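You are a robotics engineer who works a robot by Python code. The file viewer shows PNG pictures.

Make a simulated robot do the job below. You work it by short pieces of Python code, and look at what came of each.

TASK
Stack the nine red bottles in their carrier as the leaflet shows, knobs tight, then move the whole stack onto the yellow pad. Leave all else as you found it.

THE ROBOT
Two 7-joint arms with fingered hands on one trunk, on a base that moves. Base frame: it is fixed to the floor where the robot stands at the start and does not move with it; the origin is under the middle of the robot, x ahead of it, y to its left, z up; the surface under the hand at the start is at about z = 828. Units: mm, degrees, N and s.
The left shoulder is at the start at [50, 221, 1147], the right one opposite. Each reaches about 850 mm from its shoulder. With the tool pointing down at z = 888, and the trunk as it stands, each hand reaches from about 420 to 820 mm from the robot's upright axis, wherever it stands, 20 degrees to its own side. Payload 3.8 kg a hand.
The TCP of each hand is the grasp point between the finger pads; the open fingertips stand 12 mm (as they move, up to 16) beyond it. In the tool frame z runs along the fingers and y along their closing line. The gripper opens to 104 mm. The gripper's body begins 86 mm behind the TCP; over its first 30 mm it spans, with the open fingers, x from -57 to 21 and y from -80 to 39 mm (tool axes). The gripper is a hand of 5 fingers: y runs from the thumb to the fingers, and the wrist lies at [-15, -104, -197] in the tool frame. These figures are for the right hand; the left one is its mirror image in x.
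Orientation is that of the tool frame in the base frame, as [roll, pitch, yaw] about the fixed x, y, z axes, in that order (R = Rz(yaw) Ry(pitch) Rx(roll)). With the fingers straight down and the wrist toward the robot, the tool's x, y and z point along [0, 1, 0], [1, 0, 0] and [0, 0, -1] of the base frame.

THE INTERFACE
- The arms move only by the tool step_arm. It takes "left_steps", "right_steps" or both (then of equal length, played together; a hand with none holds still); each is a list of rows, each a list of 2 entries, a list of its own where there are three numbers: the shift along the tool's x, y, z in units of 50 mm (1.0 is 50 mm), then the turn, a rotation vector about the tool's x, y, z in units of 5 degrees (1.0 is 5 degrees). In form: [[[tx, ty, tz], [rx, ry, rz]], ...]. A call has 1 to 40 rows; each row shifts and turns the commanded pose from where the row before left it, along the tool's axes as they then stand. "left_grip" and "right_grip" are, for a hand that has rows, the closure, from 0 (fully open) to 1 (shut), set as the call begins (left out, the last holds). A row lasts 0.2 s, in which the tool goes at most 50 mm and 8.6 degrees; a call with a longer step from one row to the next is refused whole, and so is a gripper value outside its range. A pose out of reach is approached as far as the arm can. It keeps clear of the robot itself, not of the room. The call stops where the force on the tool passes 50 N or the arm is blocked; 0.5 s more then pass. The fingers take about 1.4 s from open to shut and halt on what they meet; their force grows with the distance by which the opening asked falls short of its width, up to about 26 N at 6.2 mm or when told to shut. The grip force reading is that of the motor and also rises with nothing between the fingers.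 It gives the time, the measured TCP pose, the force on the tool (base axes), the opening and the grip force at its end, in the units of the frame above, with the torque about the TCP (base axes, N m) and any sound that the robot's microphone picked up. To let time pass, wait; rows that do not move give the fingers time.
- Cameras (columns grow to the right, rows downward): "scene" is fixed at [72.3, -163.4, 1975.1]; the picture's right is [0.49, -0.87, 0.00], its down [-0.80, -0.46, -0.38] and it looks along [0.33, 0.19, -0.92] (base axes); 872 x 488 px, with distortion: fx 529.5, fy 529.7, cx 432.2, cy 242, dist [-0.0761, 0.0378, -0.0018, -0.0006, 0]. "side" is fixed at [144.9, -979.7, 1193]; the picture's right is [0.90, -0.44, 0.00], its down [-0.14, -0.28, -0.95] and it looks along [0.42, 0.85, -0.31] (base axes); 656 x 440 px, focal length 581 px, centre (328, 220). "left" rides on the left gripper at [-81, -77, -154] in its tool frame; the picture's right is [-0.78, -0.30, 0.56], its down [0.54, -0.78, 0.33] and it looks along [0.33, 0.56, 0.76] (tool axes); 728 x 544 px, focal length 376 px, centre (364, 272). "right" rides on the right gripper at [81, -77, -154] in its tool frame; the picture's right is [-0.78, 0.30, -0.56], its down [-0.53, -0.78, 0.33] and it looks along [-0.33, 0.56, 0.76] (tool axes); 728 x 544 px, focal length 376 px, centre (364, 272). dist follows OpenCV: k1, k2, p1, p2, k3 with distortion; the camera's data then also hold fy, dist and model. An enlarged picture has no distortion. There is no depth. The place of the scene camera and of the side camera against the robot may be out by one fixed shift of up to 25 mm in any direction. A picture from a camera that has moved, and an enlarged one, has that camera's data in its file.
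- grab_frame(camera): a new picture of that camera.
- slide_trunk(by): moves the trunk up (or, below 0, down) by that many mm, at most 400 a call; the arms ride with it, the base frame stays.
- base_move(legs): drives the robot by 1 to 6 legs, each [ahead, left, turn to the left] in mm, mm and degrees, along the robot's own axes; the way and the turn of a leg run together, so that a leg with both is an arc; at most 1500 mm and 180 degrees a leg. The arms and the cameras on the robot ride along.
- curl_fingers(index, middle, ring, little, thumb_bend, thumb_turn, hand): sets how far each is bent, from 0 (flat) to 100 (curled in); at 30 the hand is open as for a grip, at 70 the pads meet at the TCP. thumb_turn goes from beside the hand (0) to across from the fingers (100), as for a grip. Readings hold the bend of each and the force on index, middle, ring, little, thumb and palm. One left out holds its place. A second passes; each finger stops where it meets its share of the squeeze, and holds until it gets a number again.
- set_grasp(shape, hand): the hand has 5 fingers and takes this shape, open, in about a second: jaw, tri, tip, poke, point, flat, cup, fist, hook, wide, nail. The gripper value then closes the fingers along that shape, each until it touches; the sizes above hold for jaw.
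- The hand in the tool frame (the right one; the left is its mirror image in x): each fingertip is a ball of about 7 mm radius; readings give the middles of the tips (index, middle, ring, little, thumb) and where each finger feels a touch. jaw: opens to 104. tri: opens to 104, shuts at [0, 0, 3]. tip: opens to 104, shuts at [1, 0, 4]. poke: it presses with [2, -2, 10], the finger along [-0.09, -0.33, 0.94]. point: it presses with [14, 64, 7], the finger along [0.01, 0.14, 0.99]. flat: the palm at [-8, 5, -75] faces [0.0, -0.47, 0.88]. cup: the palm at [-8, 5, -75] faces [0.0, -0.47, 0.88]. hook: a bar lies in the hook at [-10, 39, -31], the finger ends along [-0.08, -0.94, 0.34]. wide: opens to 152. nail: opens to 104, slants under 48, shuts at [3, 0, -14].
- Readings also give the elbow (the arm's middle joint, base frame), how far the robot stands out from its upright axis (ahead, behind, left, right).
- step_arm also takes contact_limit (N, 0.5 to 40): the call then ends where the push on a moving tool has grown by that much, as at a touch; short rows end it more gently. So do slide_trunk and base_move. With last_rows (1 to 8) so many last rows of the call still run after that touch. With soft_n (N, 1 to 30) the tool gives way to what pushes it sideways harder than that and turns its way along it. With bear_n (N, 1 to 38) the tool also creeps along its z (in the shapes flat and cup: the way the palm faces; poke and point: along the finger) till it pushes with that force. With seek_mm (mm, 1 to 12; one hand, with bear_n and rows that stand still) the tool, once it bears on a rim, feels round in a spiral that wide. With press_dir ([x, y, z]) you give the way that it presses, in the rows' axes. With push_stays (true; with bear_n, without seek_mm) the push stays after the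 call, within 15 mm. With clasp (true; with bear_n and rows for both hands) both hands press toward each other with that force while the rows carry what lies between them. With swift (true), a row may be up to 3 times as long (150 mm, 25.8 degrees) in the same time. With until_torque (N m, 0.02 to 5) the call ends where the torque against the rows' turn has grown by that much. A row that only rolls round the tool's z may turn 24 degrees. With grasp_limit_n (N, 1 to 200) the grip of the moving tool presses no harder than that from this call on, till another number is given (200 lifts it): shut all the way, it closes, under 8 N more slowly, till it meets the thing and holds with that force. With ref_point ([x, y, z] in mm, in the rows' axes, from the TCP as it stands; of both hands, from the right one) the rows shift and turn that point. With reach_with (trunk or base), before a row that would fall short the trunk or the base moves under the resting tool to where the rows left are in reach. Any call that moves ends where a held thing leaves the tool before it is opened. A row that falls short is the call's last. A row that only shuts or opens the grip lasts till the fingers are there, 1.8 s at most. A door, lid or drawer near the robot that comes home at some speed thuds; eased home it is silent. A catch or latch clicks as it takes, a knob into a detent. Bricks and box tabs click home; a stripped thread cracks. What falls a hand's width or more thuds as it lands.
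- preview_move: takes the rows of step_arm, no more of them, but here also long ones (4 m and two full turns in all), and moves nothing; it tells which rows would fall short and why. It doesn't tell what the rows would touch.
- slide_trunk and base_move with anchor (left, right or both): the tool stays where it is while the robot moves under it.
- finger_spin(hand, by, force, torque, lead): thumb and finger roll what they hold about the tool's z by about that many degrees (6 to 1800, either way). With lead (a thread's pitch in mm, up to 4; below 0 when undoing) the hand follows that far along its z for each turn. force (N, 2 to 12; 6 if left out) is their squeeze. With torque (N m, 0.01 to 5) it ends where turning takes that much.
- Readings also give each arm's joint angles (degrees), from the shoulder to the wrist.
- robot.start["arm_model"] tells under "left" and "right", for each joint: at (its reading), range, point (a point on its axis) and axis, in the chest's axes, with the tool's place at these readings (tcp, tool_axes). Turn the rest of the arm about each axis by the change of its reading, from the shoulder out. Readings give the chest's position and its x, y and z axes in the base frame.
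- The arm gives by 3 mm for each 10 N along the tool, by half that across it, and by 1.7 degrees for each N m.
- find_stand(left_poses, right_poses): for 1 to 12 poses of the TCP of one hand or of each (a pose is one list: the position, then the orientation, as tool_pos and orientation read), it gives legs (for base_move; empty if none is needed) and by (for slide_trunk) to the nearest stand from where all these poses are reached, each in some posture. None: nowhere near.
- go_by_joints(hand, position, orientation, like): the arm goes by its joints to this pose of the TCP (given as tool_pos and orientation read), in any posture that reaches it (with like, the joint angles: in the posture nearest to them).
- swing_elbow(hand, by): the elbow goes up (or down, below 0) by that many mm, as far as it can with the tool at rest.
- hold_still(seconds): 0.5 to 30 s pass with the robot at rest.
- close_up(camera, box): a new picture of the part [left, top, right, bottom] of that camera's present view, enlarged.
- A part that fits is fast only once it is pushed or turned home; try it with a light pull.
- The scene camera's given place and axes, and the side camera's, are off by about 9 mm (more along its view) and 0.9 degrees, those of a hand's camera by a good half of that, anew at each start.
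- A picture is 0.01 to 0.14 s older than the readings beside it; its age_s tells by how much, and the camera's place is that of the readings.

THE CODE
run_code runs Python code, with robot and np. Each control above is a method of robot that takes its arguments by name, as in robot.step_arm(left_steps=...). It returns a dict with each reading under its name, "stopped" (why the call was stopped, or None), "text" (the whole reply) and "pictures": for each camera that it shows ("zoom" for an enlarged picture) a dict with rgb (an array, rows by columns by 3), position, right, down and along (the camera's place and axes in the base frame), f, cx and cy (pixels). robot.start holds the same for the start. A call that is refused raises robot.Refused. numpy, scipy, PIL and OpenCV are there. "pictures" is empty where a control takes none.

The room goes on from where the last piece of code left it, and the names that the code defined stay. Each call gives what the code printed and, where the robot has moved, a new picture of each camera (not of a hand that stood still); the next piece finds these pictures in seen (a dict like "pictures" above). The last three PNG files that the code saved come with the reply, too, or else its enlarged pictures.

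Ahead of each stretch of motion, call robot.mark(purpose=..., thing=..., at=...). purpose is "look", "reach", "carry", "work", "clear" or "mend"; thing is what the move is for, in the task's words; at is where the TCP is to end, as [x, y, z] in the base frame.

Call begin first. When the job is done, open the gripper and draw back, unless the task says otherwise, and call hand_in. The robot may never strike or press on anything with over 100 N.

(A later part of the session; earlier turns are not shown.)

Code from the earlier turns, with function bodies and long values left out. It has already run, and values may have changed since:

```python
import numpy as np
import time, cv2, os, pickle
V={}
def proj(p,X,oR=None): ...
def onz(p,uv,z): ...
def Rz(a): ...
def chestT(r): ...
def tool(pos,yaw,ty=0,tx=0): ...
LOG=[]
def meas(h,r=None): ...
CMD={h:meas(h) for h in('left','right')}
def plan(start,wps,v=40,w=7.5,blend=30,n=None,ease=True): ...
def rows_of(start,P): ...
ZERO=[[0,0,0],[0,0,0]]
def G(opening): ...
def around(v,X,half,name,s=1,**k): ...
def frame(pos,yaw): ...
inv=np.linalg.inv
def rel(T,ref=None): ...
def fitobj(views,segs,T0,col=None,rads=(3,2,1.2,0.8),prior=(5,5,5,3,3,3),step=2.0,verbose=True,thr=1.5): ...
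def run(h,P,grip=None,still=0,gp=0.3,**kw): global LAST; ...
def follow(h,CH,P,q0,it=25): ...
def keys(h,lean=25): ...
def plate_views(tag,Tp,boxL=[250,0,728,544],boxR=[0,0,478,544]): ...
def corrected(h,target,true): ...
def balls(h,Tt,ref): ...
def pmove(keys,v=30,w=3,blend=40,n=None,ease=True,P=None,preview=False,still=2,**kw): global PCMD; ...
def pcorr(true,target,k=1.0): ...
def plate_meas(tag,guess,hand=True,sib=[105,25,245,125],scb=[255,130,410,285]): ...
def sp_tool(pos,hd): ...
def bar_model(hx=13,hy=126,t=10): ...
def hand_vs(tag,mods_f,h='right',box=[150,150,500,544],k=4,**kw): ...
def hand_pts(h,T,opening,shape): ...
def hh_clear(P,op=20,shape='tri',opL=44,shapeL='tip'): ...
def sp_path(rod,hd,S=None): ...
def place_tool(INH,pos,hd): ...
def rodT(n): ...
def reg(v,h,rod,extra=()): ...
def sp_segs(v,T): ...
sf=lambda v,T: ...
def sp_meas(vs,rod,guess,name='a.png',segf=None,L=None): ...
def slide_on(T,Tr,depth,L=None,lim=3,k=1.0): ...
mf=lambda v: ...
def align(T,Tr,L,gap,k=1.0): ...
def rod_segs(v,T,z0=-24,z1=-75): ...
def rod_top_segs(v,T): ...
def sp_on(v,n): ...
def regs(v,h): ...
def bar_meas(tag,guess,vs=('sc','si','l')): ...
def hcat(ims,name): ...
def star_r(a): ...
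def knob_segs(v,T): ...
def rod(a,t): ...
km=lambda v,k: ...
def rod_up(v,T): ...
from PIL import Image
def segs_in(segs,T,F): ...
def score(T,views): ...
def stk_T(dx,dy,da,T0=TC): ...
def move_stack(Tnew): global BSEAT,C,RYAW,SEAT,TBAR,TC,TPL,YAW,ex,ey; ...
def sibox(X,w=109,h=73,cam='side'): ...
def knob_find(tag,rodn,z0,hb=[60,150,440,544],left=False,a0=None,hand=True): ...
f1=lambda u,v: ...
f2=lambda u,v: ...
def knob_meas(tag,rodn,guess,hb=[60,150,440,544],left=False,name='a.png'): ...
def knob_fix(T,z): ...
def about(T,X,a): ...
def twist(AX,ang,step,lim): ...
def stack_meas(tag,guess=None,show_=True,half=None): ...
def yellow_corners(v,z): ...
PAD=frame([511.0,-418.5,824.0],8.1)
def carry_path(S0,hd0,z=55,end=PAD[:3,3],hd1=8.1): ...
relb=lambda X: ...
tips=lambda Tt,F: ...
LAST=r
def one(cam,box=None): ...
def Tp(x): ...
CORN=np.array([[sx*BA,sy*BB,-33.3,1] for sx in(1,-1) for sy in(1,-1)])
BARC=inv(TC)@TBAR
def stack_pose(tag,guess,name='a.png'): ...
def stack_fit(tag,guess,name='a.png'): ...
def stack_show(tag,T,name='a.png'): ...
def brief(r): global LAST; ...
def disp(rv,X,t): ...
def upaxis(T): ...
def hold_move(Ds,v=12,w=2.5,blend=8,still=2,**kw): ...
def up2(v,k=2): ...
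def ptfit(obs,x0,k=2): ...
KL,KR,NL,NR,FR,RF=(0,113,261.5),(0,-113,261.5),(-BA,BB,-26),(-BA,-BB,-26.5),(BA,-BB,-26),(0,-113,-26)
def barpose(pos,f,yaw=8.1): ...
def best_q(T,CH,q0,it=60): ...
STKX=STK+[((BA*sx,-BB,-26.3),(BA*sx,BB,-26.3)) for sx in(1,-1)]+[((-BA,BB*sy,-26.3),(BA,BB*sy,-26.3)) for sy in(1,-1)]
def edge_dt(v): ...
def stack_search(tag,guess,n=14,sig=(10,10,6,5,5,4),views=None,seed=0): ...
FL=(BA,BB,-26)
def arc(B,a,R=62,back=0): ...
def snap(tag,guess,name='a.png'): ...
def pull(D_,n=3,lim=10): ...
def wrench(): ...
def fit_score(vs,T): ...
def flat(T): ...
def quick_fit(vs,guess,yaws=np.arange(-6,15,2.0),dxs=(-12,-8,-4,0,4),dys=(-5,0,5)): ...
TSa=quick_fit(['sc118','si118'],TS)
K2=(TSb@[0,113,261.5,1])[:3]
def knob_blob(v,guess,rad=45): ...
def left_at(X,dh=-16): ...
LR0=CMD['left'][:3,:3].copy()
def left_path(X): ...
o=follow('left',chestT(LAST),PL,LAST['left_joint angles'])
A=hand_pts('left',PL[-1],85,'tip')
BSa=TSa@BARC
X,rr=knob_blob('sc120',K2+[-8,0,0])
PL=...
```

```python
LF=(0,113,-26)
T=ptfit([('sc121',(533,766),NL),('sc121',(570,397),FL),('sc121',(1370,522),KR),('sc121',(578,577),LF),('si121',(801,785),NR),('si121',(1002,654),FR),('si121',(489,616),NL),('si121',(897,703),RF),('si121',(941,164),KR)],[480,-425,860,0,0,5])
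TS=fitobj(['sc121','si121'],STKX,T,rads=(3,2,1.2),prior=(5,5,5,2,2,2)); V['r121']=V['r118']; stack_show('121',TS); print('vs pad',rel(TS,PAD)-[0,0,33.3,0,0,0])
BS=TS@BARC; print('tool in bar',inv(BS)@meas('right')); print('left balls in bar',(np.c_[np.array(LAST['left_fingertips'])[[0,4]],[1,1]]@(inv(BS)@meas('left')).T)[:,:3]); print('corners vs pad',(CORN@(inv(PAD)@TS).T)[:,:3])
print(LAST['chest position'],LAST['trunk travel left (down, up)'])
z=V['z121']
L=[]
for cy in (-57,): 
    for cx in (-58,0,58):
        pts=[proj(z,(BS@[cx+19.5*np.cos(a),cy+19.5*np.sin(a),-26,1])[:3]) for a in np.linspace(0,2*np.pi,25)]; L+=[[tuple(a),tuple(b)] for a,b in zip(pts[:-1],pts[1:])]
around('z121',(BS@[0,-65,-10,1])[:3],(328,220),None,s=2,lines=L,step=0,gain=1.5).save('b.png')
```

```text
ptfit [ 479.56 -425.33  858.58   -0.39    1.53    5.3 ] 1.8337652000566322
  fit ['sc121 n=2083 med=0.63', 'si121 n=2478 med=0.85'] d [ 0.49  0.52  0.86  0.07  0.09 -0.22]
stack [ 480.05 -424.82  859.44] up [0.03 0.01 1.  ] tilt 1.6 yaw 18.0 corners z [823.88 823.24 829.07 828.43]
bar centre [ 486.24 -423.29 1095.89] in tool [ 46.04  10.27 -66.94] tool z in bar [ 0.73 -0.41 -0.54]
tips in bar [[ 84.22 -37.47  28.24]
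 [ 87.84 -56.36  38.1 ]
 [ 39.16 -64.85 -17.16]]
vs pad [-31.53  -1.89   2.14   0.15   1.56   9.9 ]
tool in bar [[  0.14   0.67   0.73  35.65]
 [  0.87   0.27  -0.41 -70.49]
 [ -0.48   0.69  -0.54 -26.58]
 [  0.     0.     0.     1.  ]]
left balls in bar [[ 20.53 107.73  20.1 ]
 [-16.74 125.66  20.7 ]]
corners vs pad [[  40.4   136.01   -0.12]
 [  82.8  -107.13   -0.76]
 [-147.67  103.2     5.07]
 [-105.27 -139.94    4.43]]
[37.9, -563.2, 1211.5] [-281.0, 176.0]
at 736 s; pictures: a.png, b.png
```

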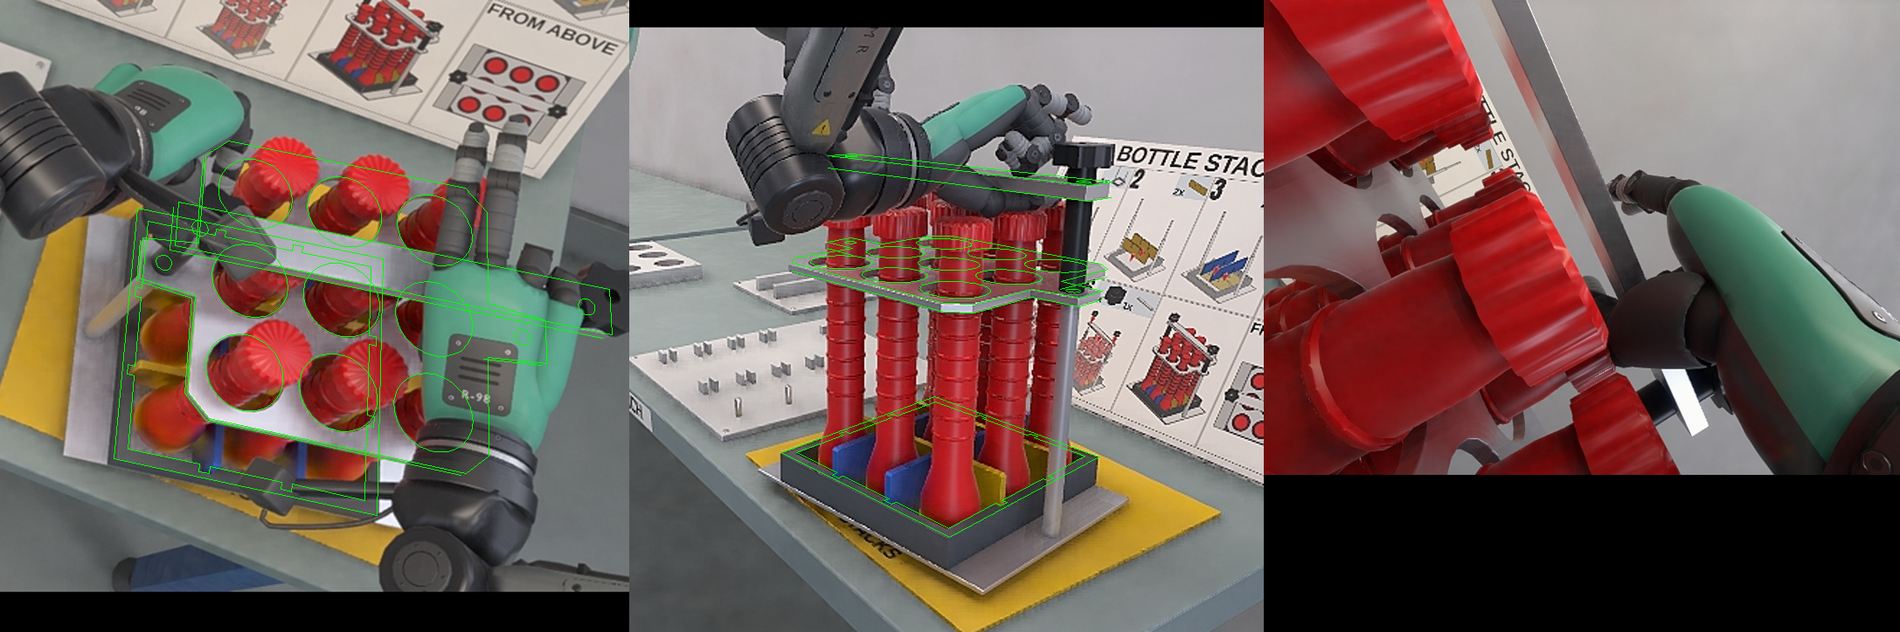

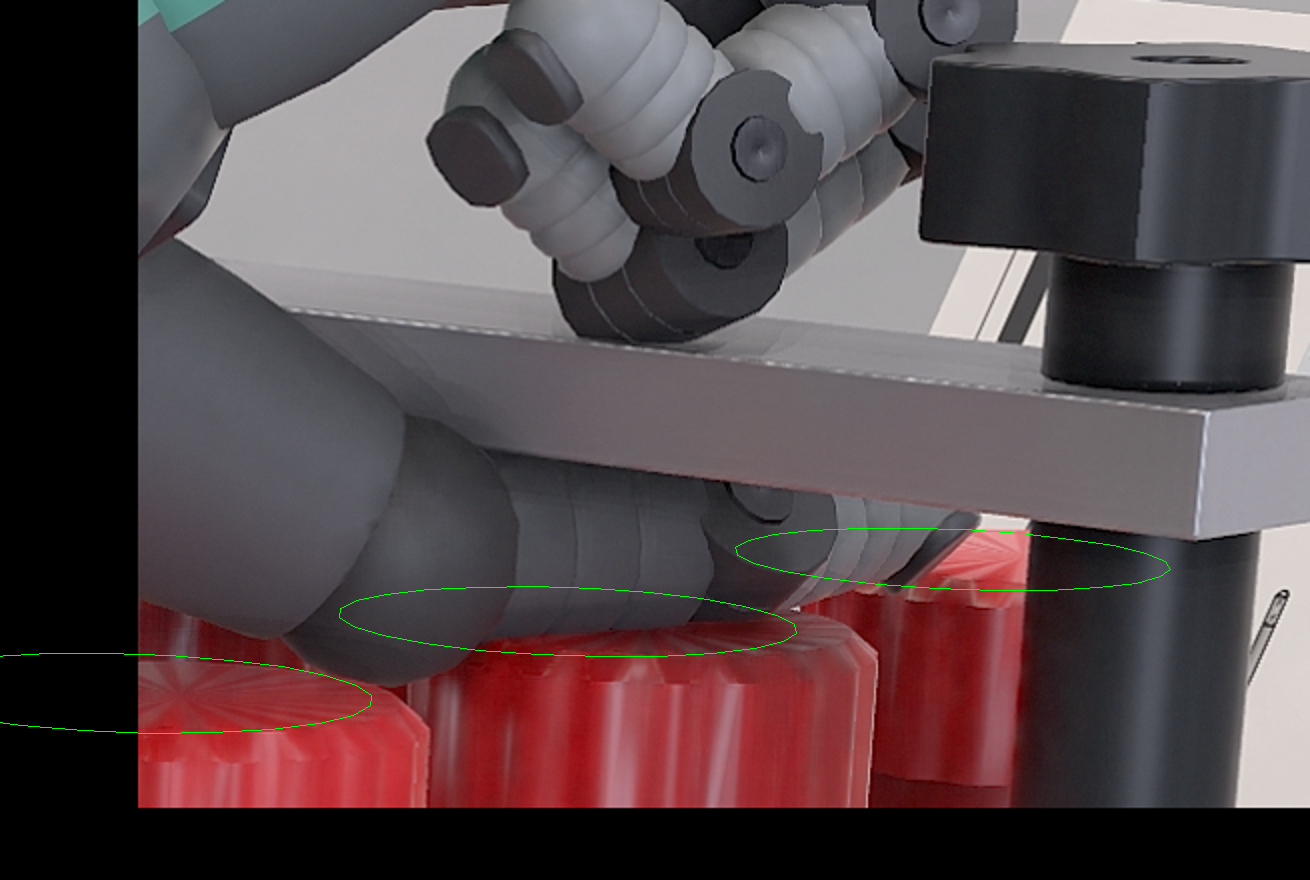

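```python
def lbrief(r): print('   left',r['left_tool_pos'],'F',r.get('left_mean force',r['left_ft_force']),'M',r['left_torque'],'ff',r['left_finger forces'],'gap',r['left_finger_gap'],np.array(r['left_fingertips'])[[0,4]].tolist())
robot.mark(purpose='mend',thing='the thumb, out of the stack',at=(meas('right')[:3,3]+BS[:3,1]*30).round(1).tolist())
r=pull(disp([0,0,0],[0,0,0],Rz(18)@[-2,15,0]),n=3,lim=28); wrench(); lbrief(r)
V['z122']=one('side',[385,70,494,143]); V['l122']=one('left'); V['si122']=one('side')
up2('z122').save('a.png'); hcat([up2('l122',1),up2('si122',1)],'b.png')
```

```text
t 738.7 None [535.9, -467.6, 1066.4] [130.0, 28.0, 99.9] F [-2.29, -5.39, 0.74] M [-0.03, -0.64, 0.21] bend [15.0, 15.0, 100.0, 100.0, 81.0, 100.0] ff [0.1, 0.0, 0.0, 0.0, 5.7, 0.0] gf 2.9 q [ 128.   -1. -131.  120. -154.   93.  -69.]
  tips [[9.3, 79.4, -8.0], [-11.3, 83.5, -2.9], [-24.7, -2.6, -65.3], [-37.8, -4.9, -70.1], [0.7, 9.9, -6.2]] touch [None, None, None, None, [4.1, -11.3, -18.7]]
   at the slot, bar axes: F [-3.86 -4.41  0.66] M [-0.28 -0.58  0.05]
   left [455.5, -310.7, 1115.8] F [-1.04, 2.37, 4.4] M [0.05, 0.09, -0.06] ff [0.3, 0.1, 0.0, 0.0, 2.1, 0.0] gap 25.9 [[-0.7, 18.9, 4.6], [-0.4, -25.2, 3.3]]
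at 740 s; pictures: scene, right, side, a.png, b.png
```

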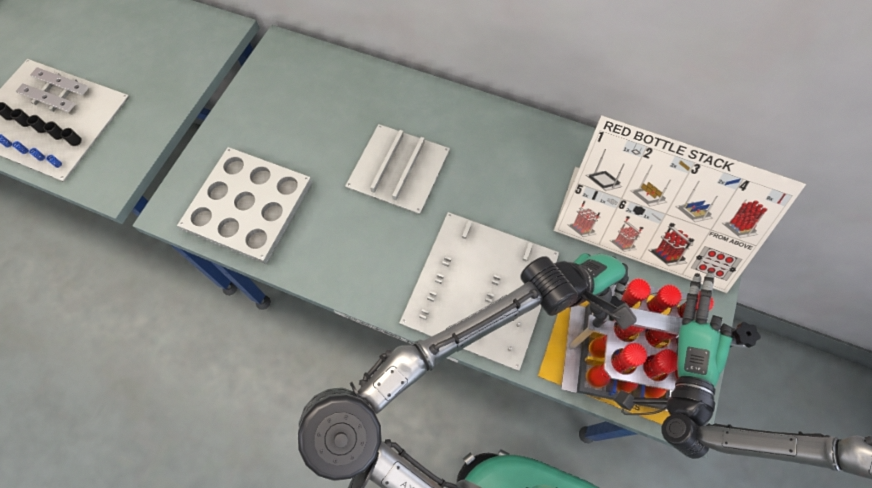

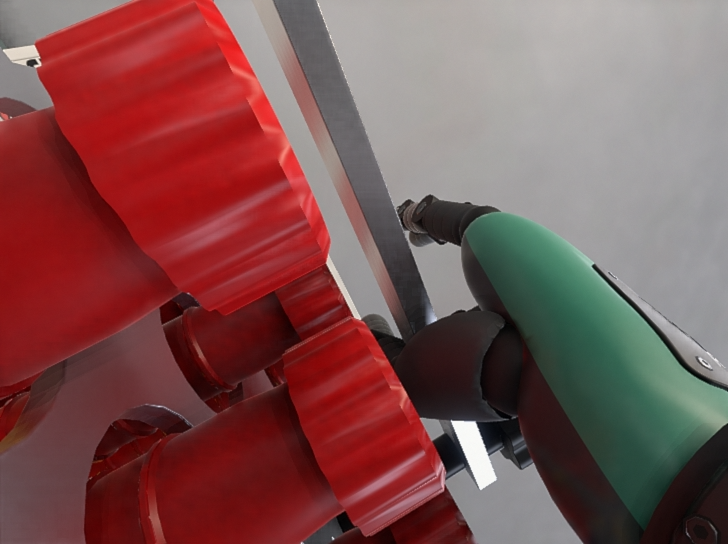

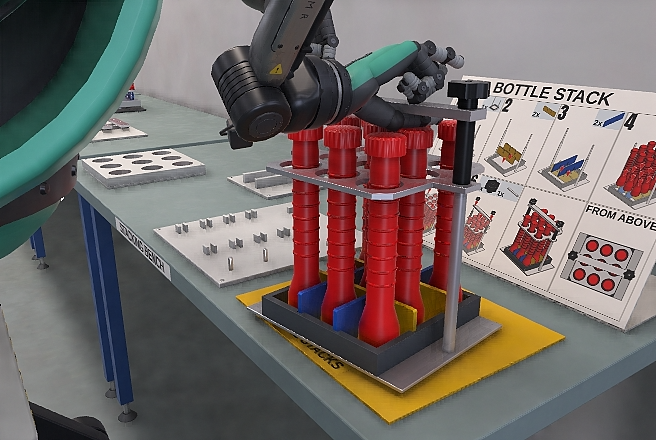

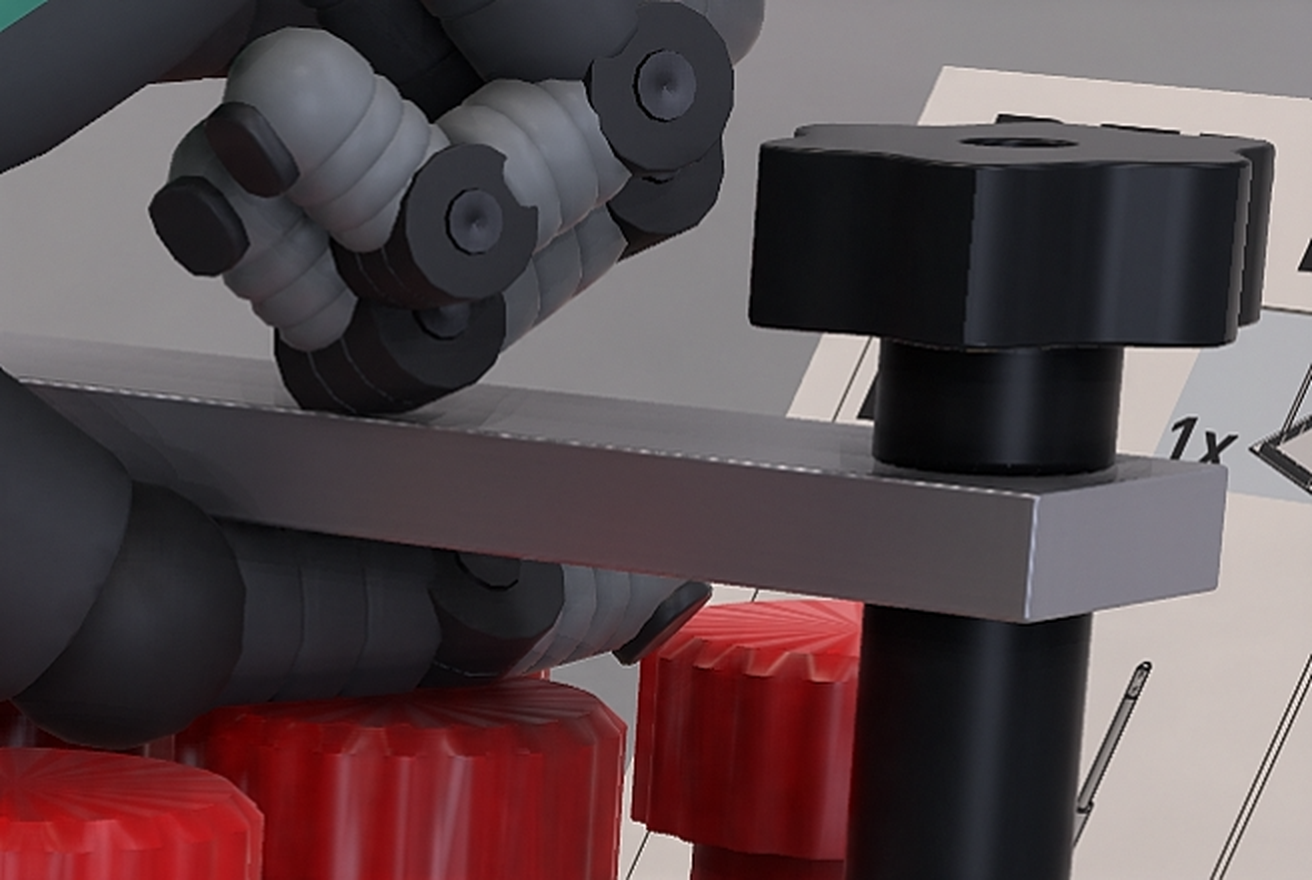

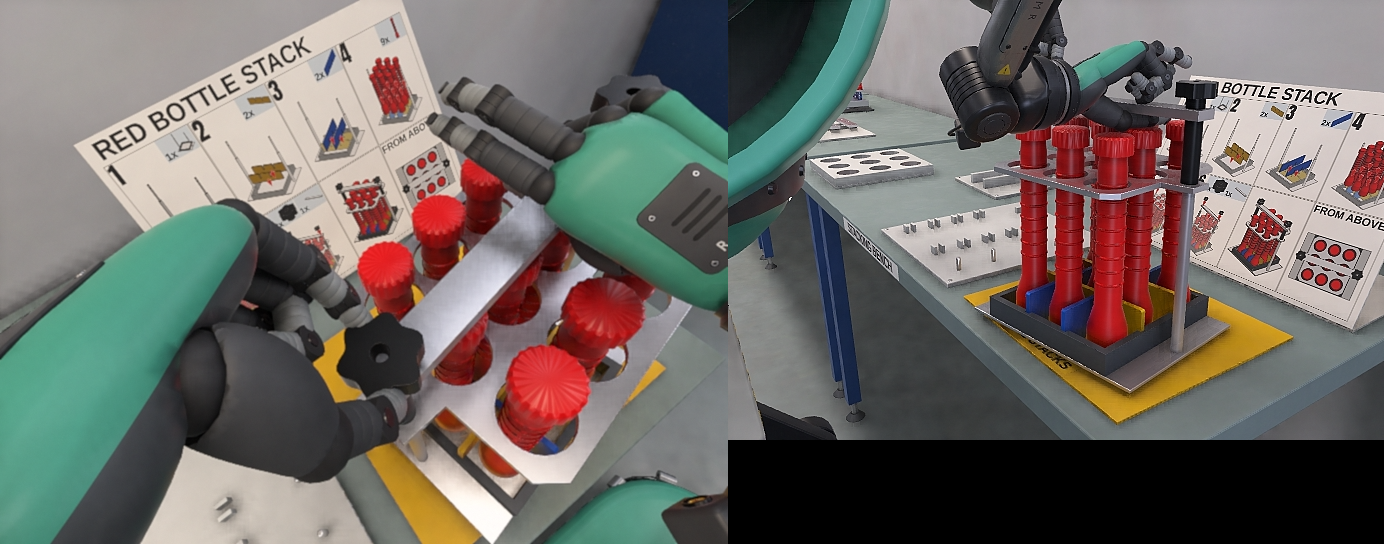

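```python
r=pull(disp([0,0,0],[0,0,0],Rz(18)@[0,18,0]),n=4,lim=25); wrench(); lbrief(r)
V['z123']=one('side',[372,70,481,143]); V['l123']=one('left'); V['si123']=one('side')
up2('z123').save('a.png'); hcat([up2('l123',1),up2('si123',1)],'b.png')
```

```text
t 745.3 None [529.1, -447.4, 1065.3] [131.5, 27.6, 100.3] F [-6.34, -2.34, 1.1] M [-0.1, -0.13, 0.06] bend [15.0, 15.0, 100.0, 100.0, 77.0, 100.0] ff [0.0, 0.1, 0.0, 0.0, 0.1, 0.1] gf 0.1 q [ 126.   -1. -127.  117. -152.   94.  -72.]
  tips [[9.3, 79.4, -8.0], [-11.3, 83.5, -2.9], [-25.2, -4.0, -65.5], [-37.8, -4.9, -70.1], [1.6, 5.0, -2.1]] touch None
   at the slot, bar axes: F [-6.78 -0.26  0.95] M [-0.12 -0.04  0.18]
   left [455.7, -308.5, 1114.9] F [-2.04, 2.47, 4.17] M [0.03, 0.02, 0.0] ff [0.0, 0.0, 0.0, 0.0, 0.1, 0.0] gap 25.5 [[-0.7, 18.9, 4.6], [-1.1, -25.8, 4.4]]
at 747 s; pictures: scene, right, side, a.png, b.png
```

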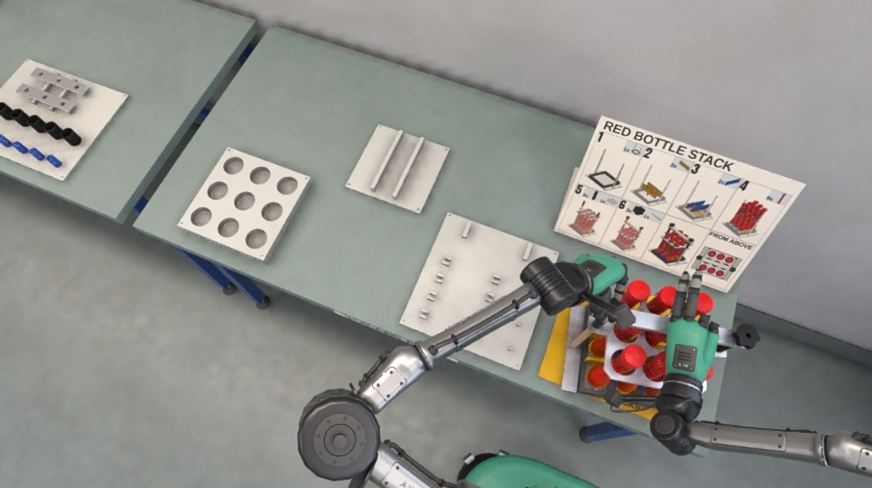

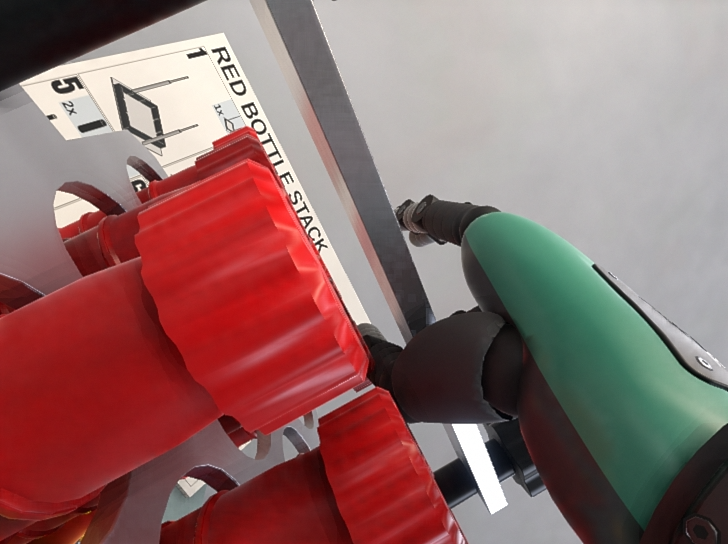

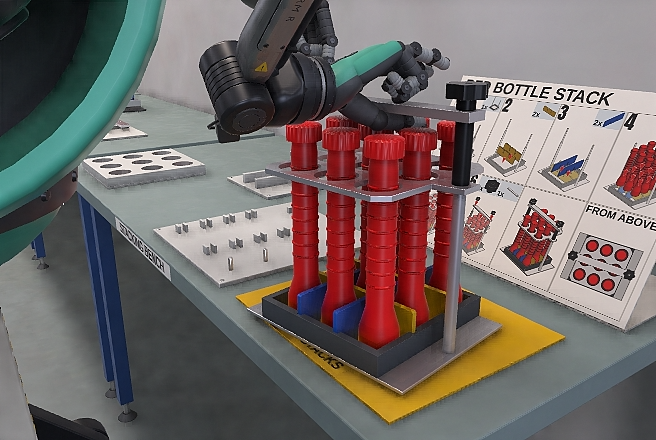

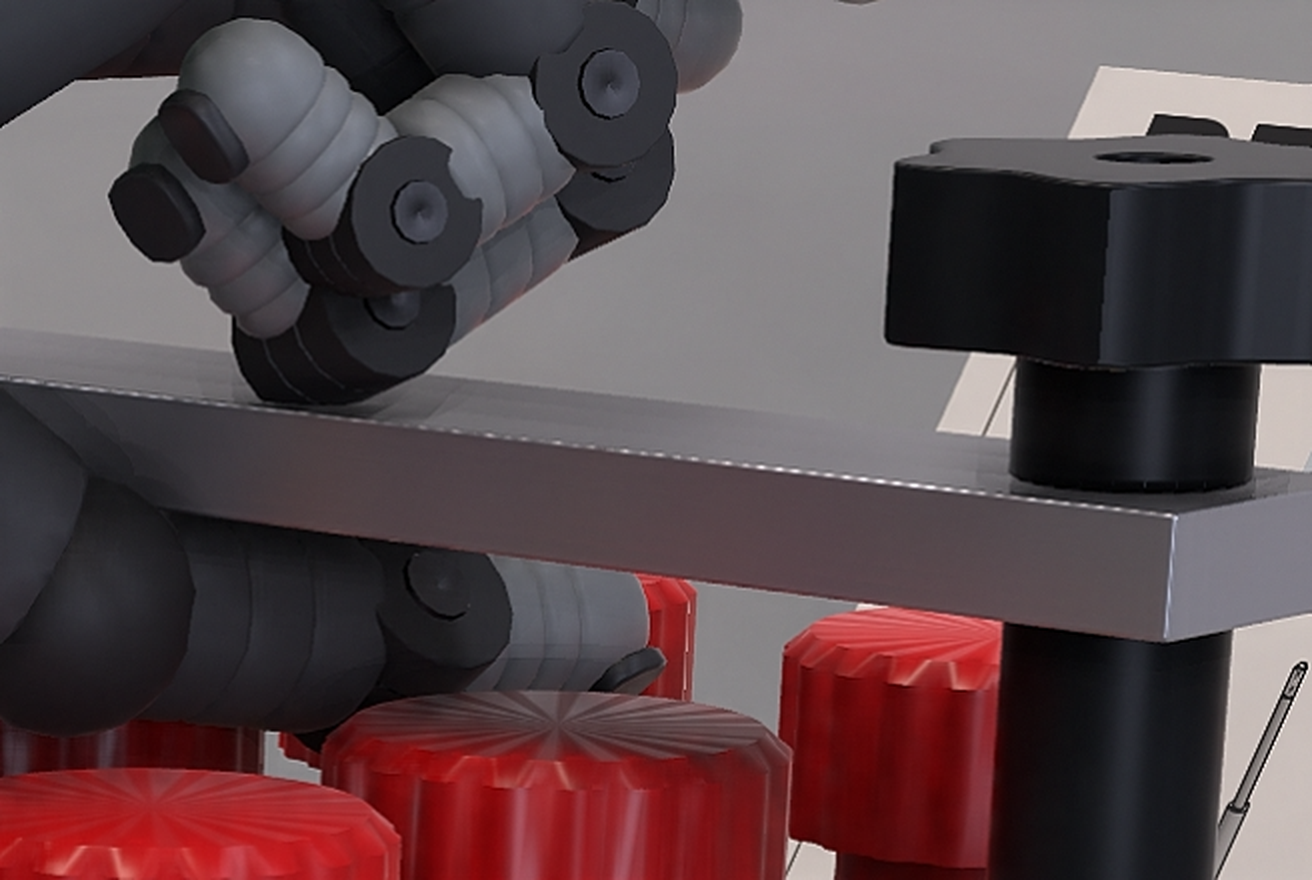

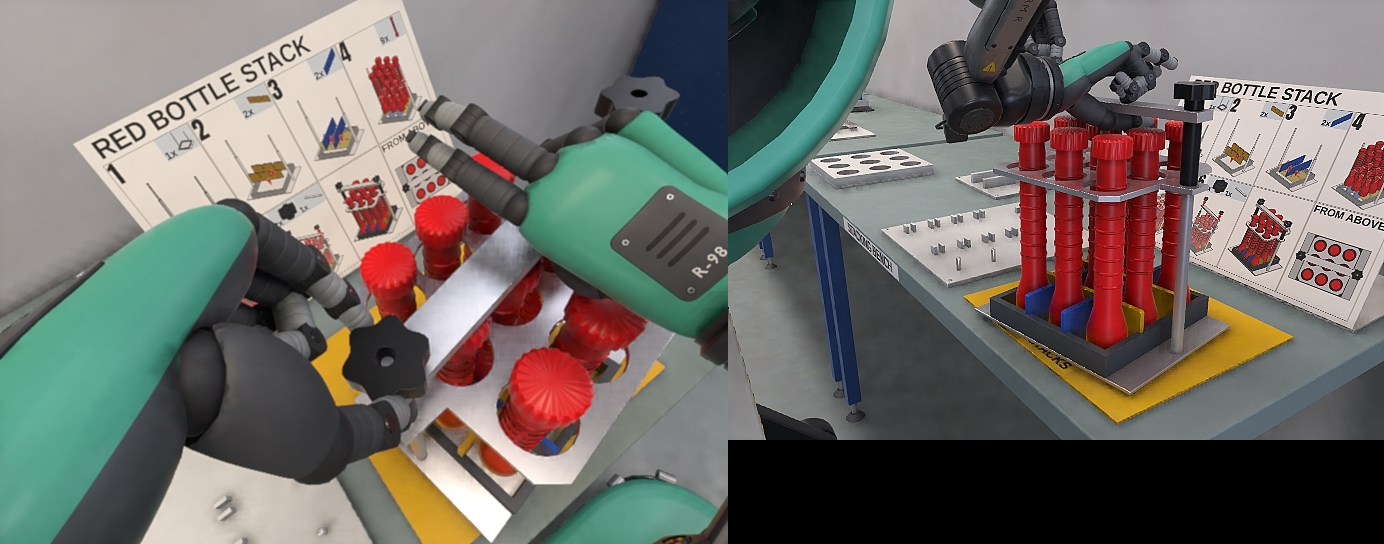

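```python
S0=CMD['right'].copy()
D1=disp([0,0,0],[0,0,0],Rz(15)@[-32,0,0.5])
P=plan(S0,[D1@S0],n=6,ease=False)
a=best_q(P[-1],chestT(LAST),LAST['right_joint angles']); print(a[0].round(),a[1:])
robot.mark(purpose='clear',thing='the whole stack',at=(P[-1][:3,3]+Rz(15)@[-35,0,20]).round(1).tolist())
r=pull(D1,n=6,lim=16); wrench(); lbrief(r)
V['z124']=one('side',[350,60,470,140]); V['l124']=one('left'); V['si124']=one('side')
up2('z124').save('a.png'); hcat([up2('l124',1),up2('si124',1)],'b.png')
```

```text
[ 133.   -4. -127.  122. -145.   93.  -65.] (np.float64(0.05615425643253484), np.float64(19.091902309328034))
t 750.0 None [499.2, -456.6, 1063.9] [131.9, 27.5, 100.4] F [-0.12, -0.11, 0.45] M [-0.01, 0.03, -0.01] bend [15.0, 15.0, 100.0, 100.0, 78.0, 100.0] ff [0.0, 0.1, 0.0, 0.0, 0.0, 0.1] gf 0.0 q [ 127.   -2. -125.  122. -150.   98.  -71.]
  tips [[9.3, 79.4, -8.0], [-11.3, 83.5, -2.9], [-25.2, -4.0, -65.5], [-37.8, -4.9, -70.1], [1.0, 6.7, -2.6]] touch None
   at the slot, bar axes: F [-0.16 -0.07  0.45] M [ 0.01  0.03 -0.01]
   left [455.5, -311.2, 1113.7] F [-3.65, 0.48, 1.45] M [0.0, 0.01, 0.02] ff [0.7, 0.1, 0.0, 0.0, 4.3, 0.0] gap 23.4 [[0.1, 17.7, 4.1], [-0.1, -26.4, 3.6]]
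at 750 s; pictures: scene, right, side, a.png, b.png
```

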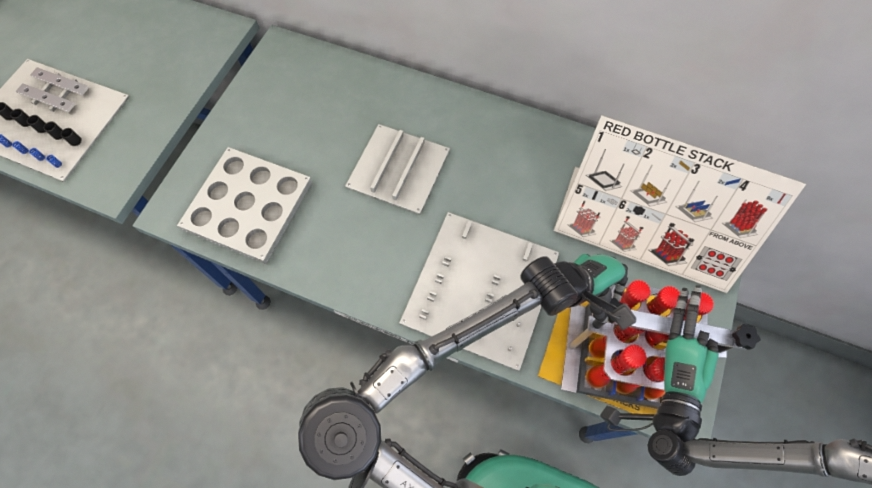

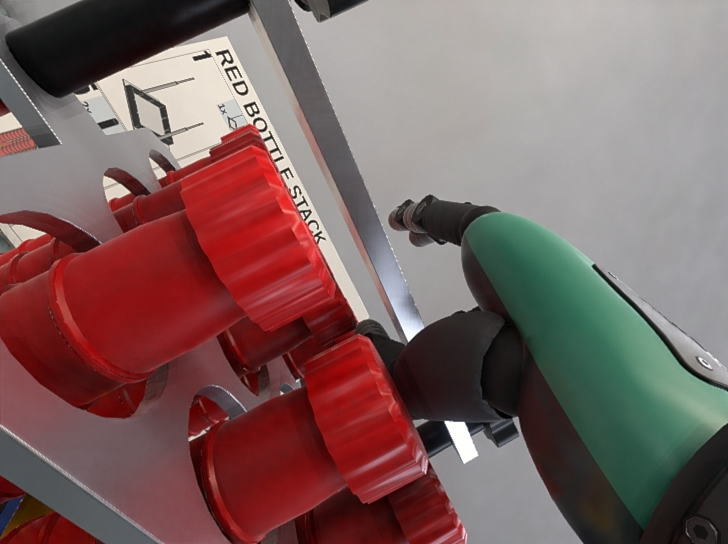

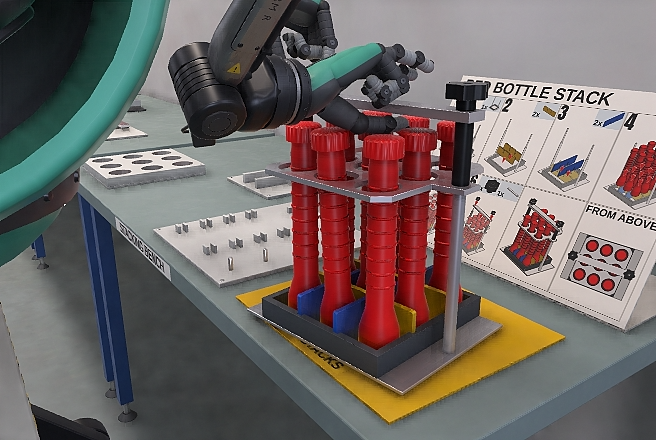

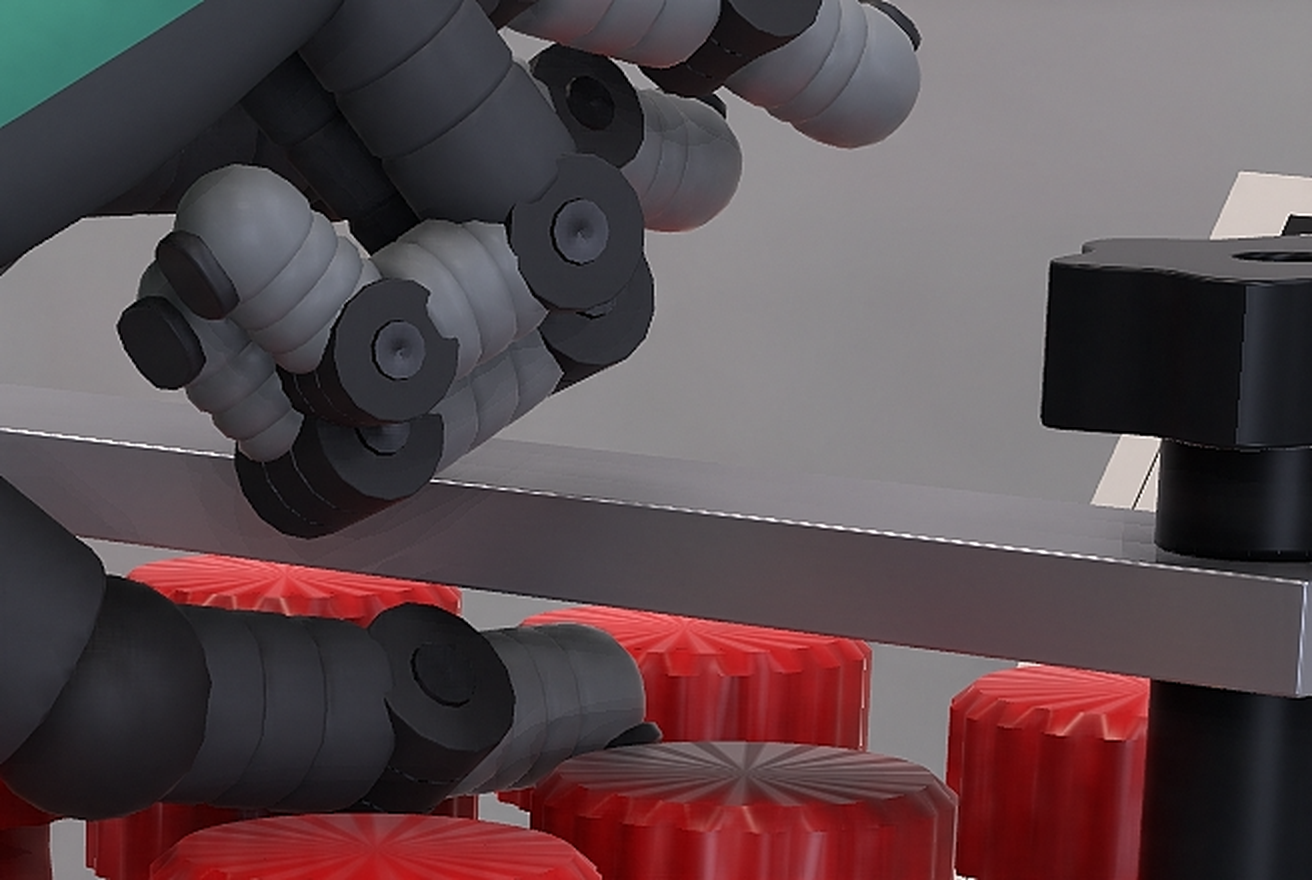

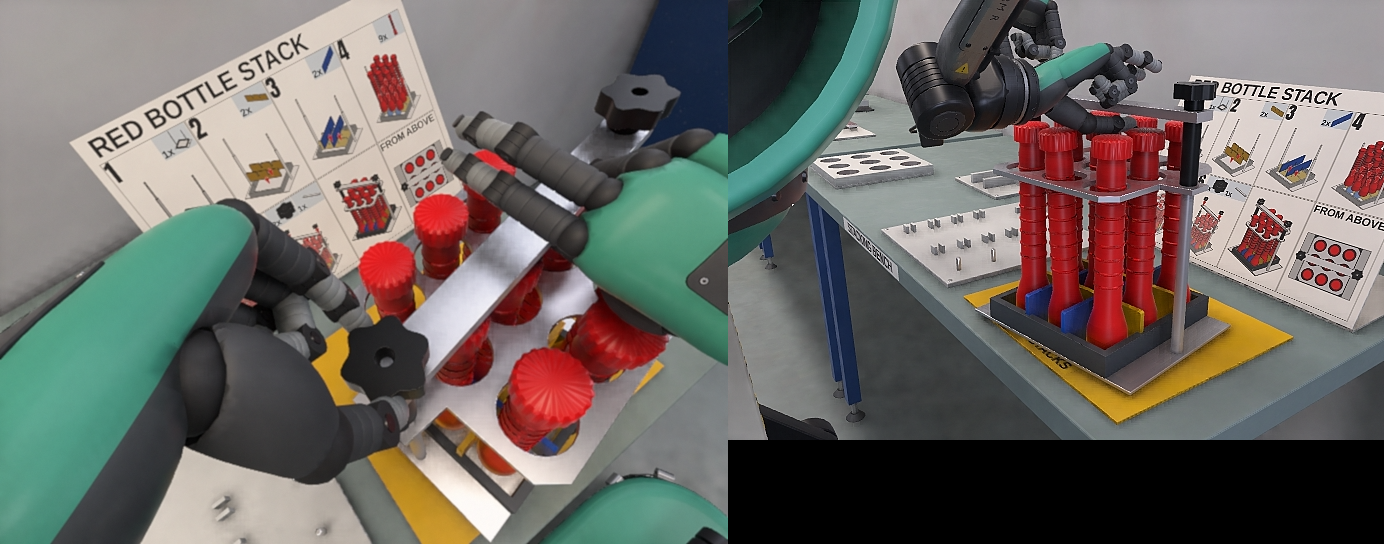

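```python
CMD['right']=meas('right'); S0=CMD['right'].copy()
tipw=(S0@[1,6.7,-2.6,1])[:3]
print('tip in bar',(inv(BS)@[*tipw,1])[:3])
D1=disp([0,0,0],tipw,Rz(15)@[-18,0,0.5]); D2=disp(BS[:3,1]*5,tipw,Rz(15)@[-31,0,3]); D3=disp(BS[:3,1]*16,tipw,Rz(15)@[-34,0,42])
K1=(TS@[0,-113,261.5,1])[:3]
HV=tool(K1+[-20,15,70],38,0,-1)
P=plan(S0,[D1@S0,D2@S0,D3@S0,HV],v=22,w=6,blend=10); print(len(P))
Bi=inv(BS)
for T in P[:9]: print((Bi@T@[1,6.7,-2.6,1])[:3].round(),(Bi@T@[-11,83,-3,1])[:3].round(),(Bi@T@[88,-84,-165,1])[:3].round())
A=hand_pts('left',meas('left'),27,'tip')
print('hands',min((np.linalg.norm(A[:,None,:3]-B[None,:,:3],axis=2)-A[:,None,3]-B[None,:,3]).min() for B in [hand_pts('right',T,100,'tri') for T in P]))
print(robot.preview_move(right_steps=rows_of(S0,P))['text'].split('\n')[0])
```

```text
tip in bar [  5.63 -32.12 -26.31]
12
[ -3. -32. -26.] [ 48. -23.  31.] [-170.   88.  -34.]
[-20. -31. -25.] [ 34. -22.  30.] [-187.   89.  -24.]
[-27. -30. -10.] [ 33. -21.  39.] [-193.   89.    8.]
[-29. -31.  10.] [ 35. -22.  53.] [-192.   88.   46.]
[-27. -37.  25.] [ 40. -29.  62.] [-189.   76.   80.]
[-24. -46.  37.] [ 46. -37.  68.] [-184.   59.  111.]
[-21. -54.  49.] [ 51. -45.  75.] [-177.   42.  142.]
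[-19. -63.  60.] [ 55. -53.  81.] [-169.   23.  171.]
[-16. -71.  72.] [ 59. -60.  87.] [-158.    4.  199.]
hands 80.90815156977885
every row is in reach
at 750 s; pictures: scene, side
```

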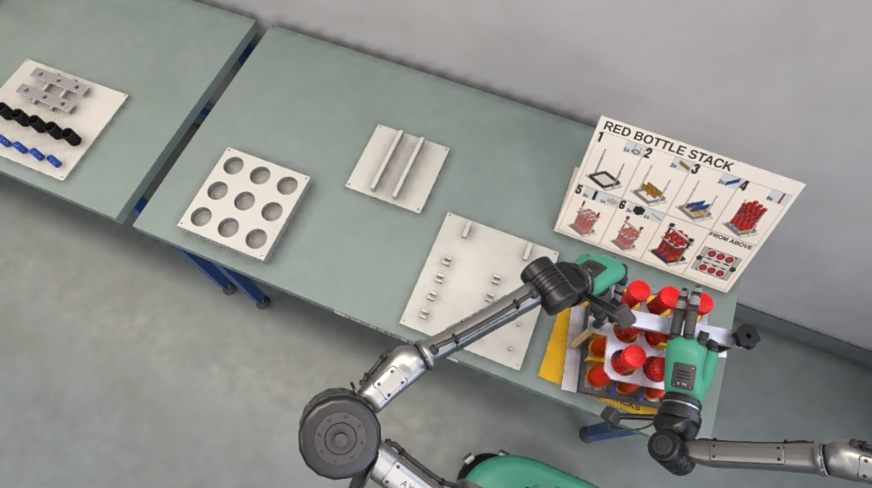

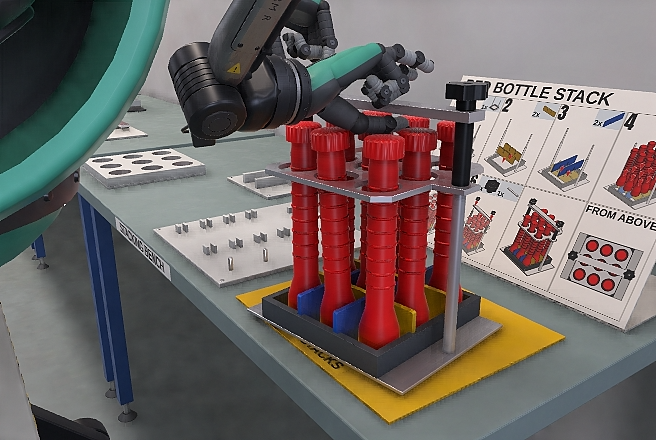

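```python
import inspect
robot.mark(purpose='clear',thing='bar of the carrier',at=[float(x) for x in P[-1][:3,3]])
r=run('right',P[:3],contact_limit=8)
print(r['stopped']); print(r['text'])
```

```text
t 752.1 right [466.5, -466.0, 1081.4] meas-cmd [-0.97 -0.85  0.12] F [-0.3, -0.2, 0.5] M [0.02, -0.01, 0.0] gap 57.4 ff [0.0, 0.0, 0.0, 0.0, 0.0, 0.1] q [131, 4, -117, 128, -140, 95, -78] []
None
clock: 752.1
left_tool_pos: [455.5, -311.3, 1113.7]
left_orientation: [178.9, 25.3, 81.2]
left_ft_force: [-3.2, 0.5, 1.4]
left_torque: [-0.02, 0.06, 0.02]
left_finger_gap: 23.4
left_finger_force: 0.2
left_shape: tip
left_bend: [60.0, 93.0, 96.0, 97.0, 59.0, 100.0]
left_finger forces: [0.7, 0.0, 0.1, 0.0, 4.3, 0.0]
left_fingertips: [[0.1, 17.7, 4.1], [8.7, -3.1, -48.1], [25.6, -6.8, -56.4], [36.1, -7.9, -62.4], [-0.1, -26.4, 3.6]]
left_touch: [[0.0, 12.9, 4.3], -, -, -, [0.0, -24.5, 4.0]]
left_joint angles: [-8.2, 108.5, 20.4, 122.4, 116.9, -41.9, 26.0]
left_elbow: [66.3, -58.9, 1297.9]
right_tool_pos: [466.5, -466.0, 1081.4]
right_orientation: [141.9, 28.1, 105.2]
right_ft_force: [-0.3, -0.2, 0.5]
right_torque: [0.02, -0.01, 0.0]
right_finger_gap: 57.4
right_finger_force: 0.0
right_shape: fingers
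right_bend: [15.0, 15.0, 100.0, 100.0, 78.0, 100.0]
right_finger forces: [0.0, 0.0, 0.0, 0.0, 0.0, 0.1]
right_fingertips: [[9.3, 79.4, -8.0], [-11.3, 83.5, -2.9], [-25.2, -4.0, -65.5], [-37.8, -4.9, -70.1], [1.0, 6.7, -2.6]]
right_joint angles: [130.6, 4.1, -117.3, 127.8, -139.7, 95.0, -77.5]
right_elbow: [351.3, -737.1, 1368.2]
right joints allow a turn about the tool's z of: [270.0, -70.0]
trunk travel left (down, up): [-281.0, 176.0]
robot x, y, heading: [47.7, -559.4, 7.4]
stands out: [503.0, 350.0, 572.0, 344.0]
chest position: [39.7, -563.5, 1208.2]
chest axes: [[0.9881, 0.1292, -0.0829], [-0.1296, 0.9916, -0.0001], [0.0822, 0.0109, 0.9966]]
at 752 s; pictures: scene, right, side
```

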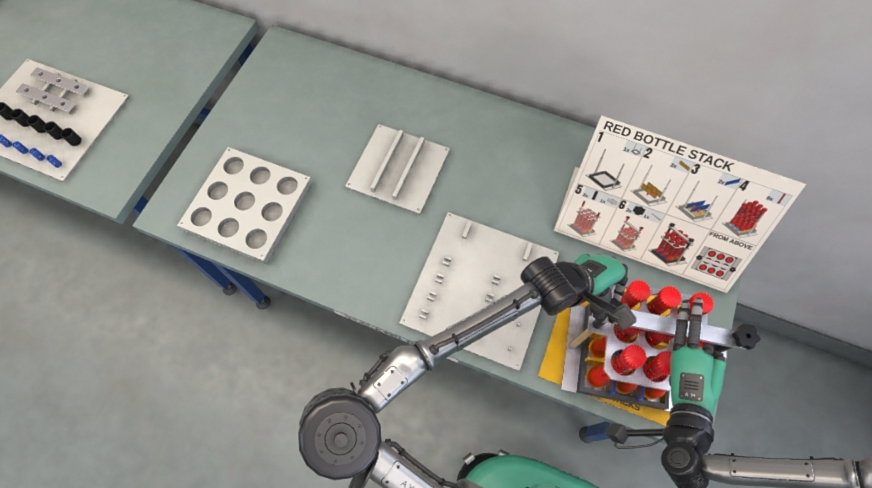

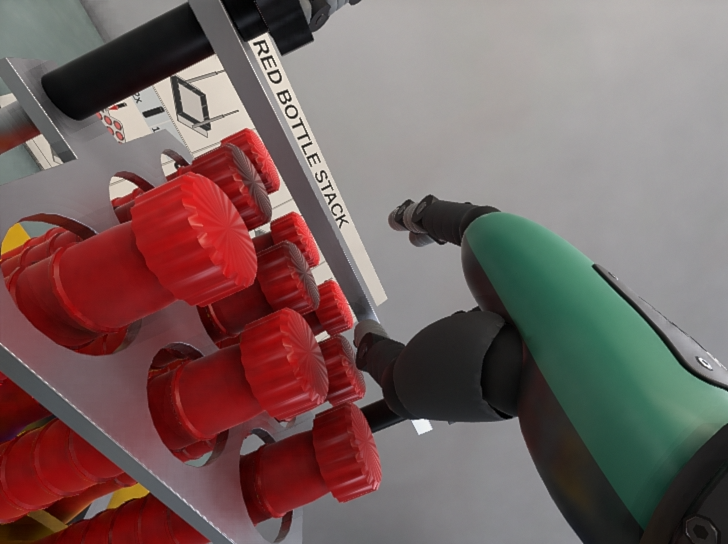

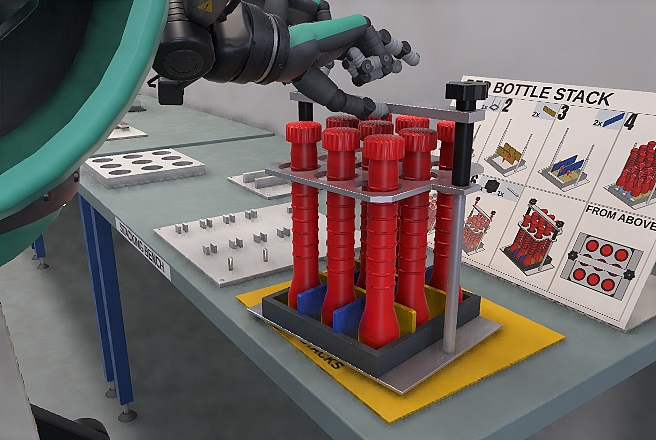

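```python
r=run('right',P[3:5],contact_limit=6)
if not r['stopped']:
    r=run('right',P[5:])
    r=robot.set_grasp(shape='tip',hand='right'); print(r['text'])
```

```text
t 754.0 right [472.1, -473.1, 1117.8] meas-cmd [ 2.65 -1.29  0.84] F [0.0, -0.3, -0.1] M [0.0, -0.01, 0.01] gap 57.4 ff [0.0, 0.0, 0.1, 0.1, 0.0, 0.1] q [134, 15, -110, 127, -127, 84, -92] []
 t 756.3 right [502.7, -516.4, 1191.0] meas-cmd [ 0.77 -0.66  0.45] F [-0.3, 0.5, 0.0] M [0.01, -0.01, -0.02] gap 57.4 ff [0.1, 0.1, 0.0, 0.1, 0.0, 0.1] q [129, 38, -96, 109, -86, 67, -136] []
clock: 757.2
left_tool_pos: [455.6, -311.5, 1113.6]
left_orientation: [178.9, 25.3, 81.2]
left_ft_force: [-3.1, 0.4, 1.5]
left_torque: [0.01, 0.02, 0.0]
left_finger_gap: 24.0
left_finger_force: 0.8
left_shape: tip
left_bend: [60.0, 93.0, 96.0, 97.0, 58.0, 100.0]
left_finger forces: [0.6, 0.1, 0.0, 0.1, 4.0, 0.0]
left_fingertips: [[0.1, 17.7, 4.1], [8.7, -3.1, -48.1], [25.6, -6.8, -56.4], [36.1, -7.9, -62.4], [-0.1, -26.4, 3.6]]
left_touch: [[0.2, 12.7, 3.9], -, -, -, [0.0, -23.5, 4.1]]
left_joint angles: [-8.2, 108.6, 20.4, 122.4, 116.8, -41.9, 26.0]
left_elbow: [66.3, -58.9, 1297.9]
right_tool_pos: [502.1, -515.3, 1188.7]
right_orientation: [178.9, 0.2, 128.0]
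right_ft_force: [-0.1, 0.3, 0.1]
right_torque: [0.02, 0.01, 0.0]
right_finger_gap: 93.5
right_finger_force: 0.0
right_shape: tip
right_bend: [30.0, 92.0, 96.0, 98.0, 21.0, 98.0]
right_finger forces: [0.1, 0.1, 0.0, 0.1, 0.0, 0.1]
right_fingertips: [[0.0, 58.4, 1.9], [-8.9, -2.5, -44.5], [-24.2, -6.9, -57.6], [-37.3, -6.9, -64.5], [0.2, -56.8, 2.2]]
right_joint angles: [128.5, 38.3, -96.4, 108.9, -85.8, 66.8, -135.9]
right_elbow: [335.2, -902.3, 1342.4]
trunk travel left (down, up): [-281.0, 176.0]
robot x, y, heading: [47.7, -559.4, 7.4]
stands out: [521.0, 350.0, 572.0, 443.0]
chest position: [39.9, -563.6, 1208.2]
chest axes: [[0.9881, 0.1292, -0.0831], [-0.1296, 0.9916, -0.0001], [0.0823, 0.0109, 0.9965]]
at 758 s; pictures: scene, right, side
```

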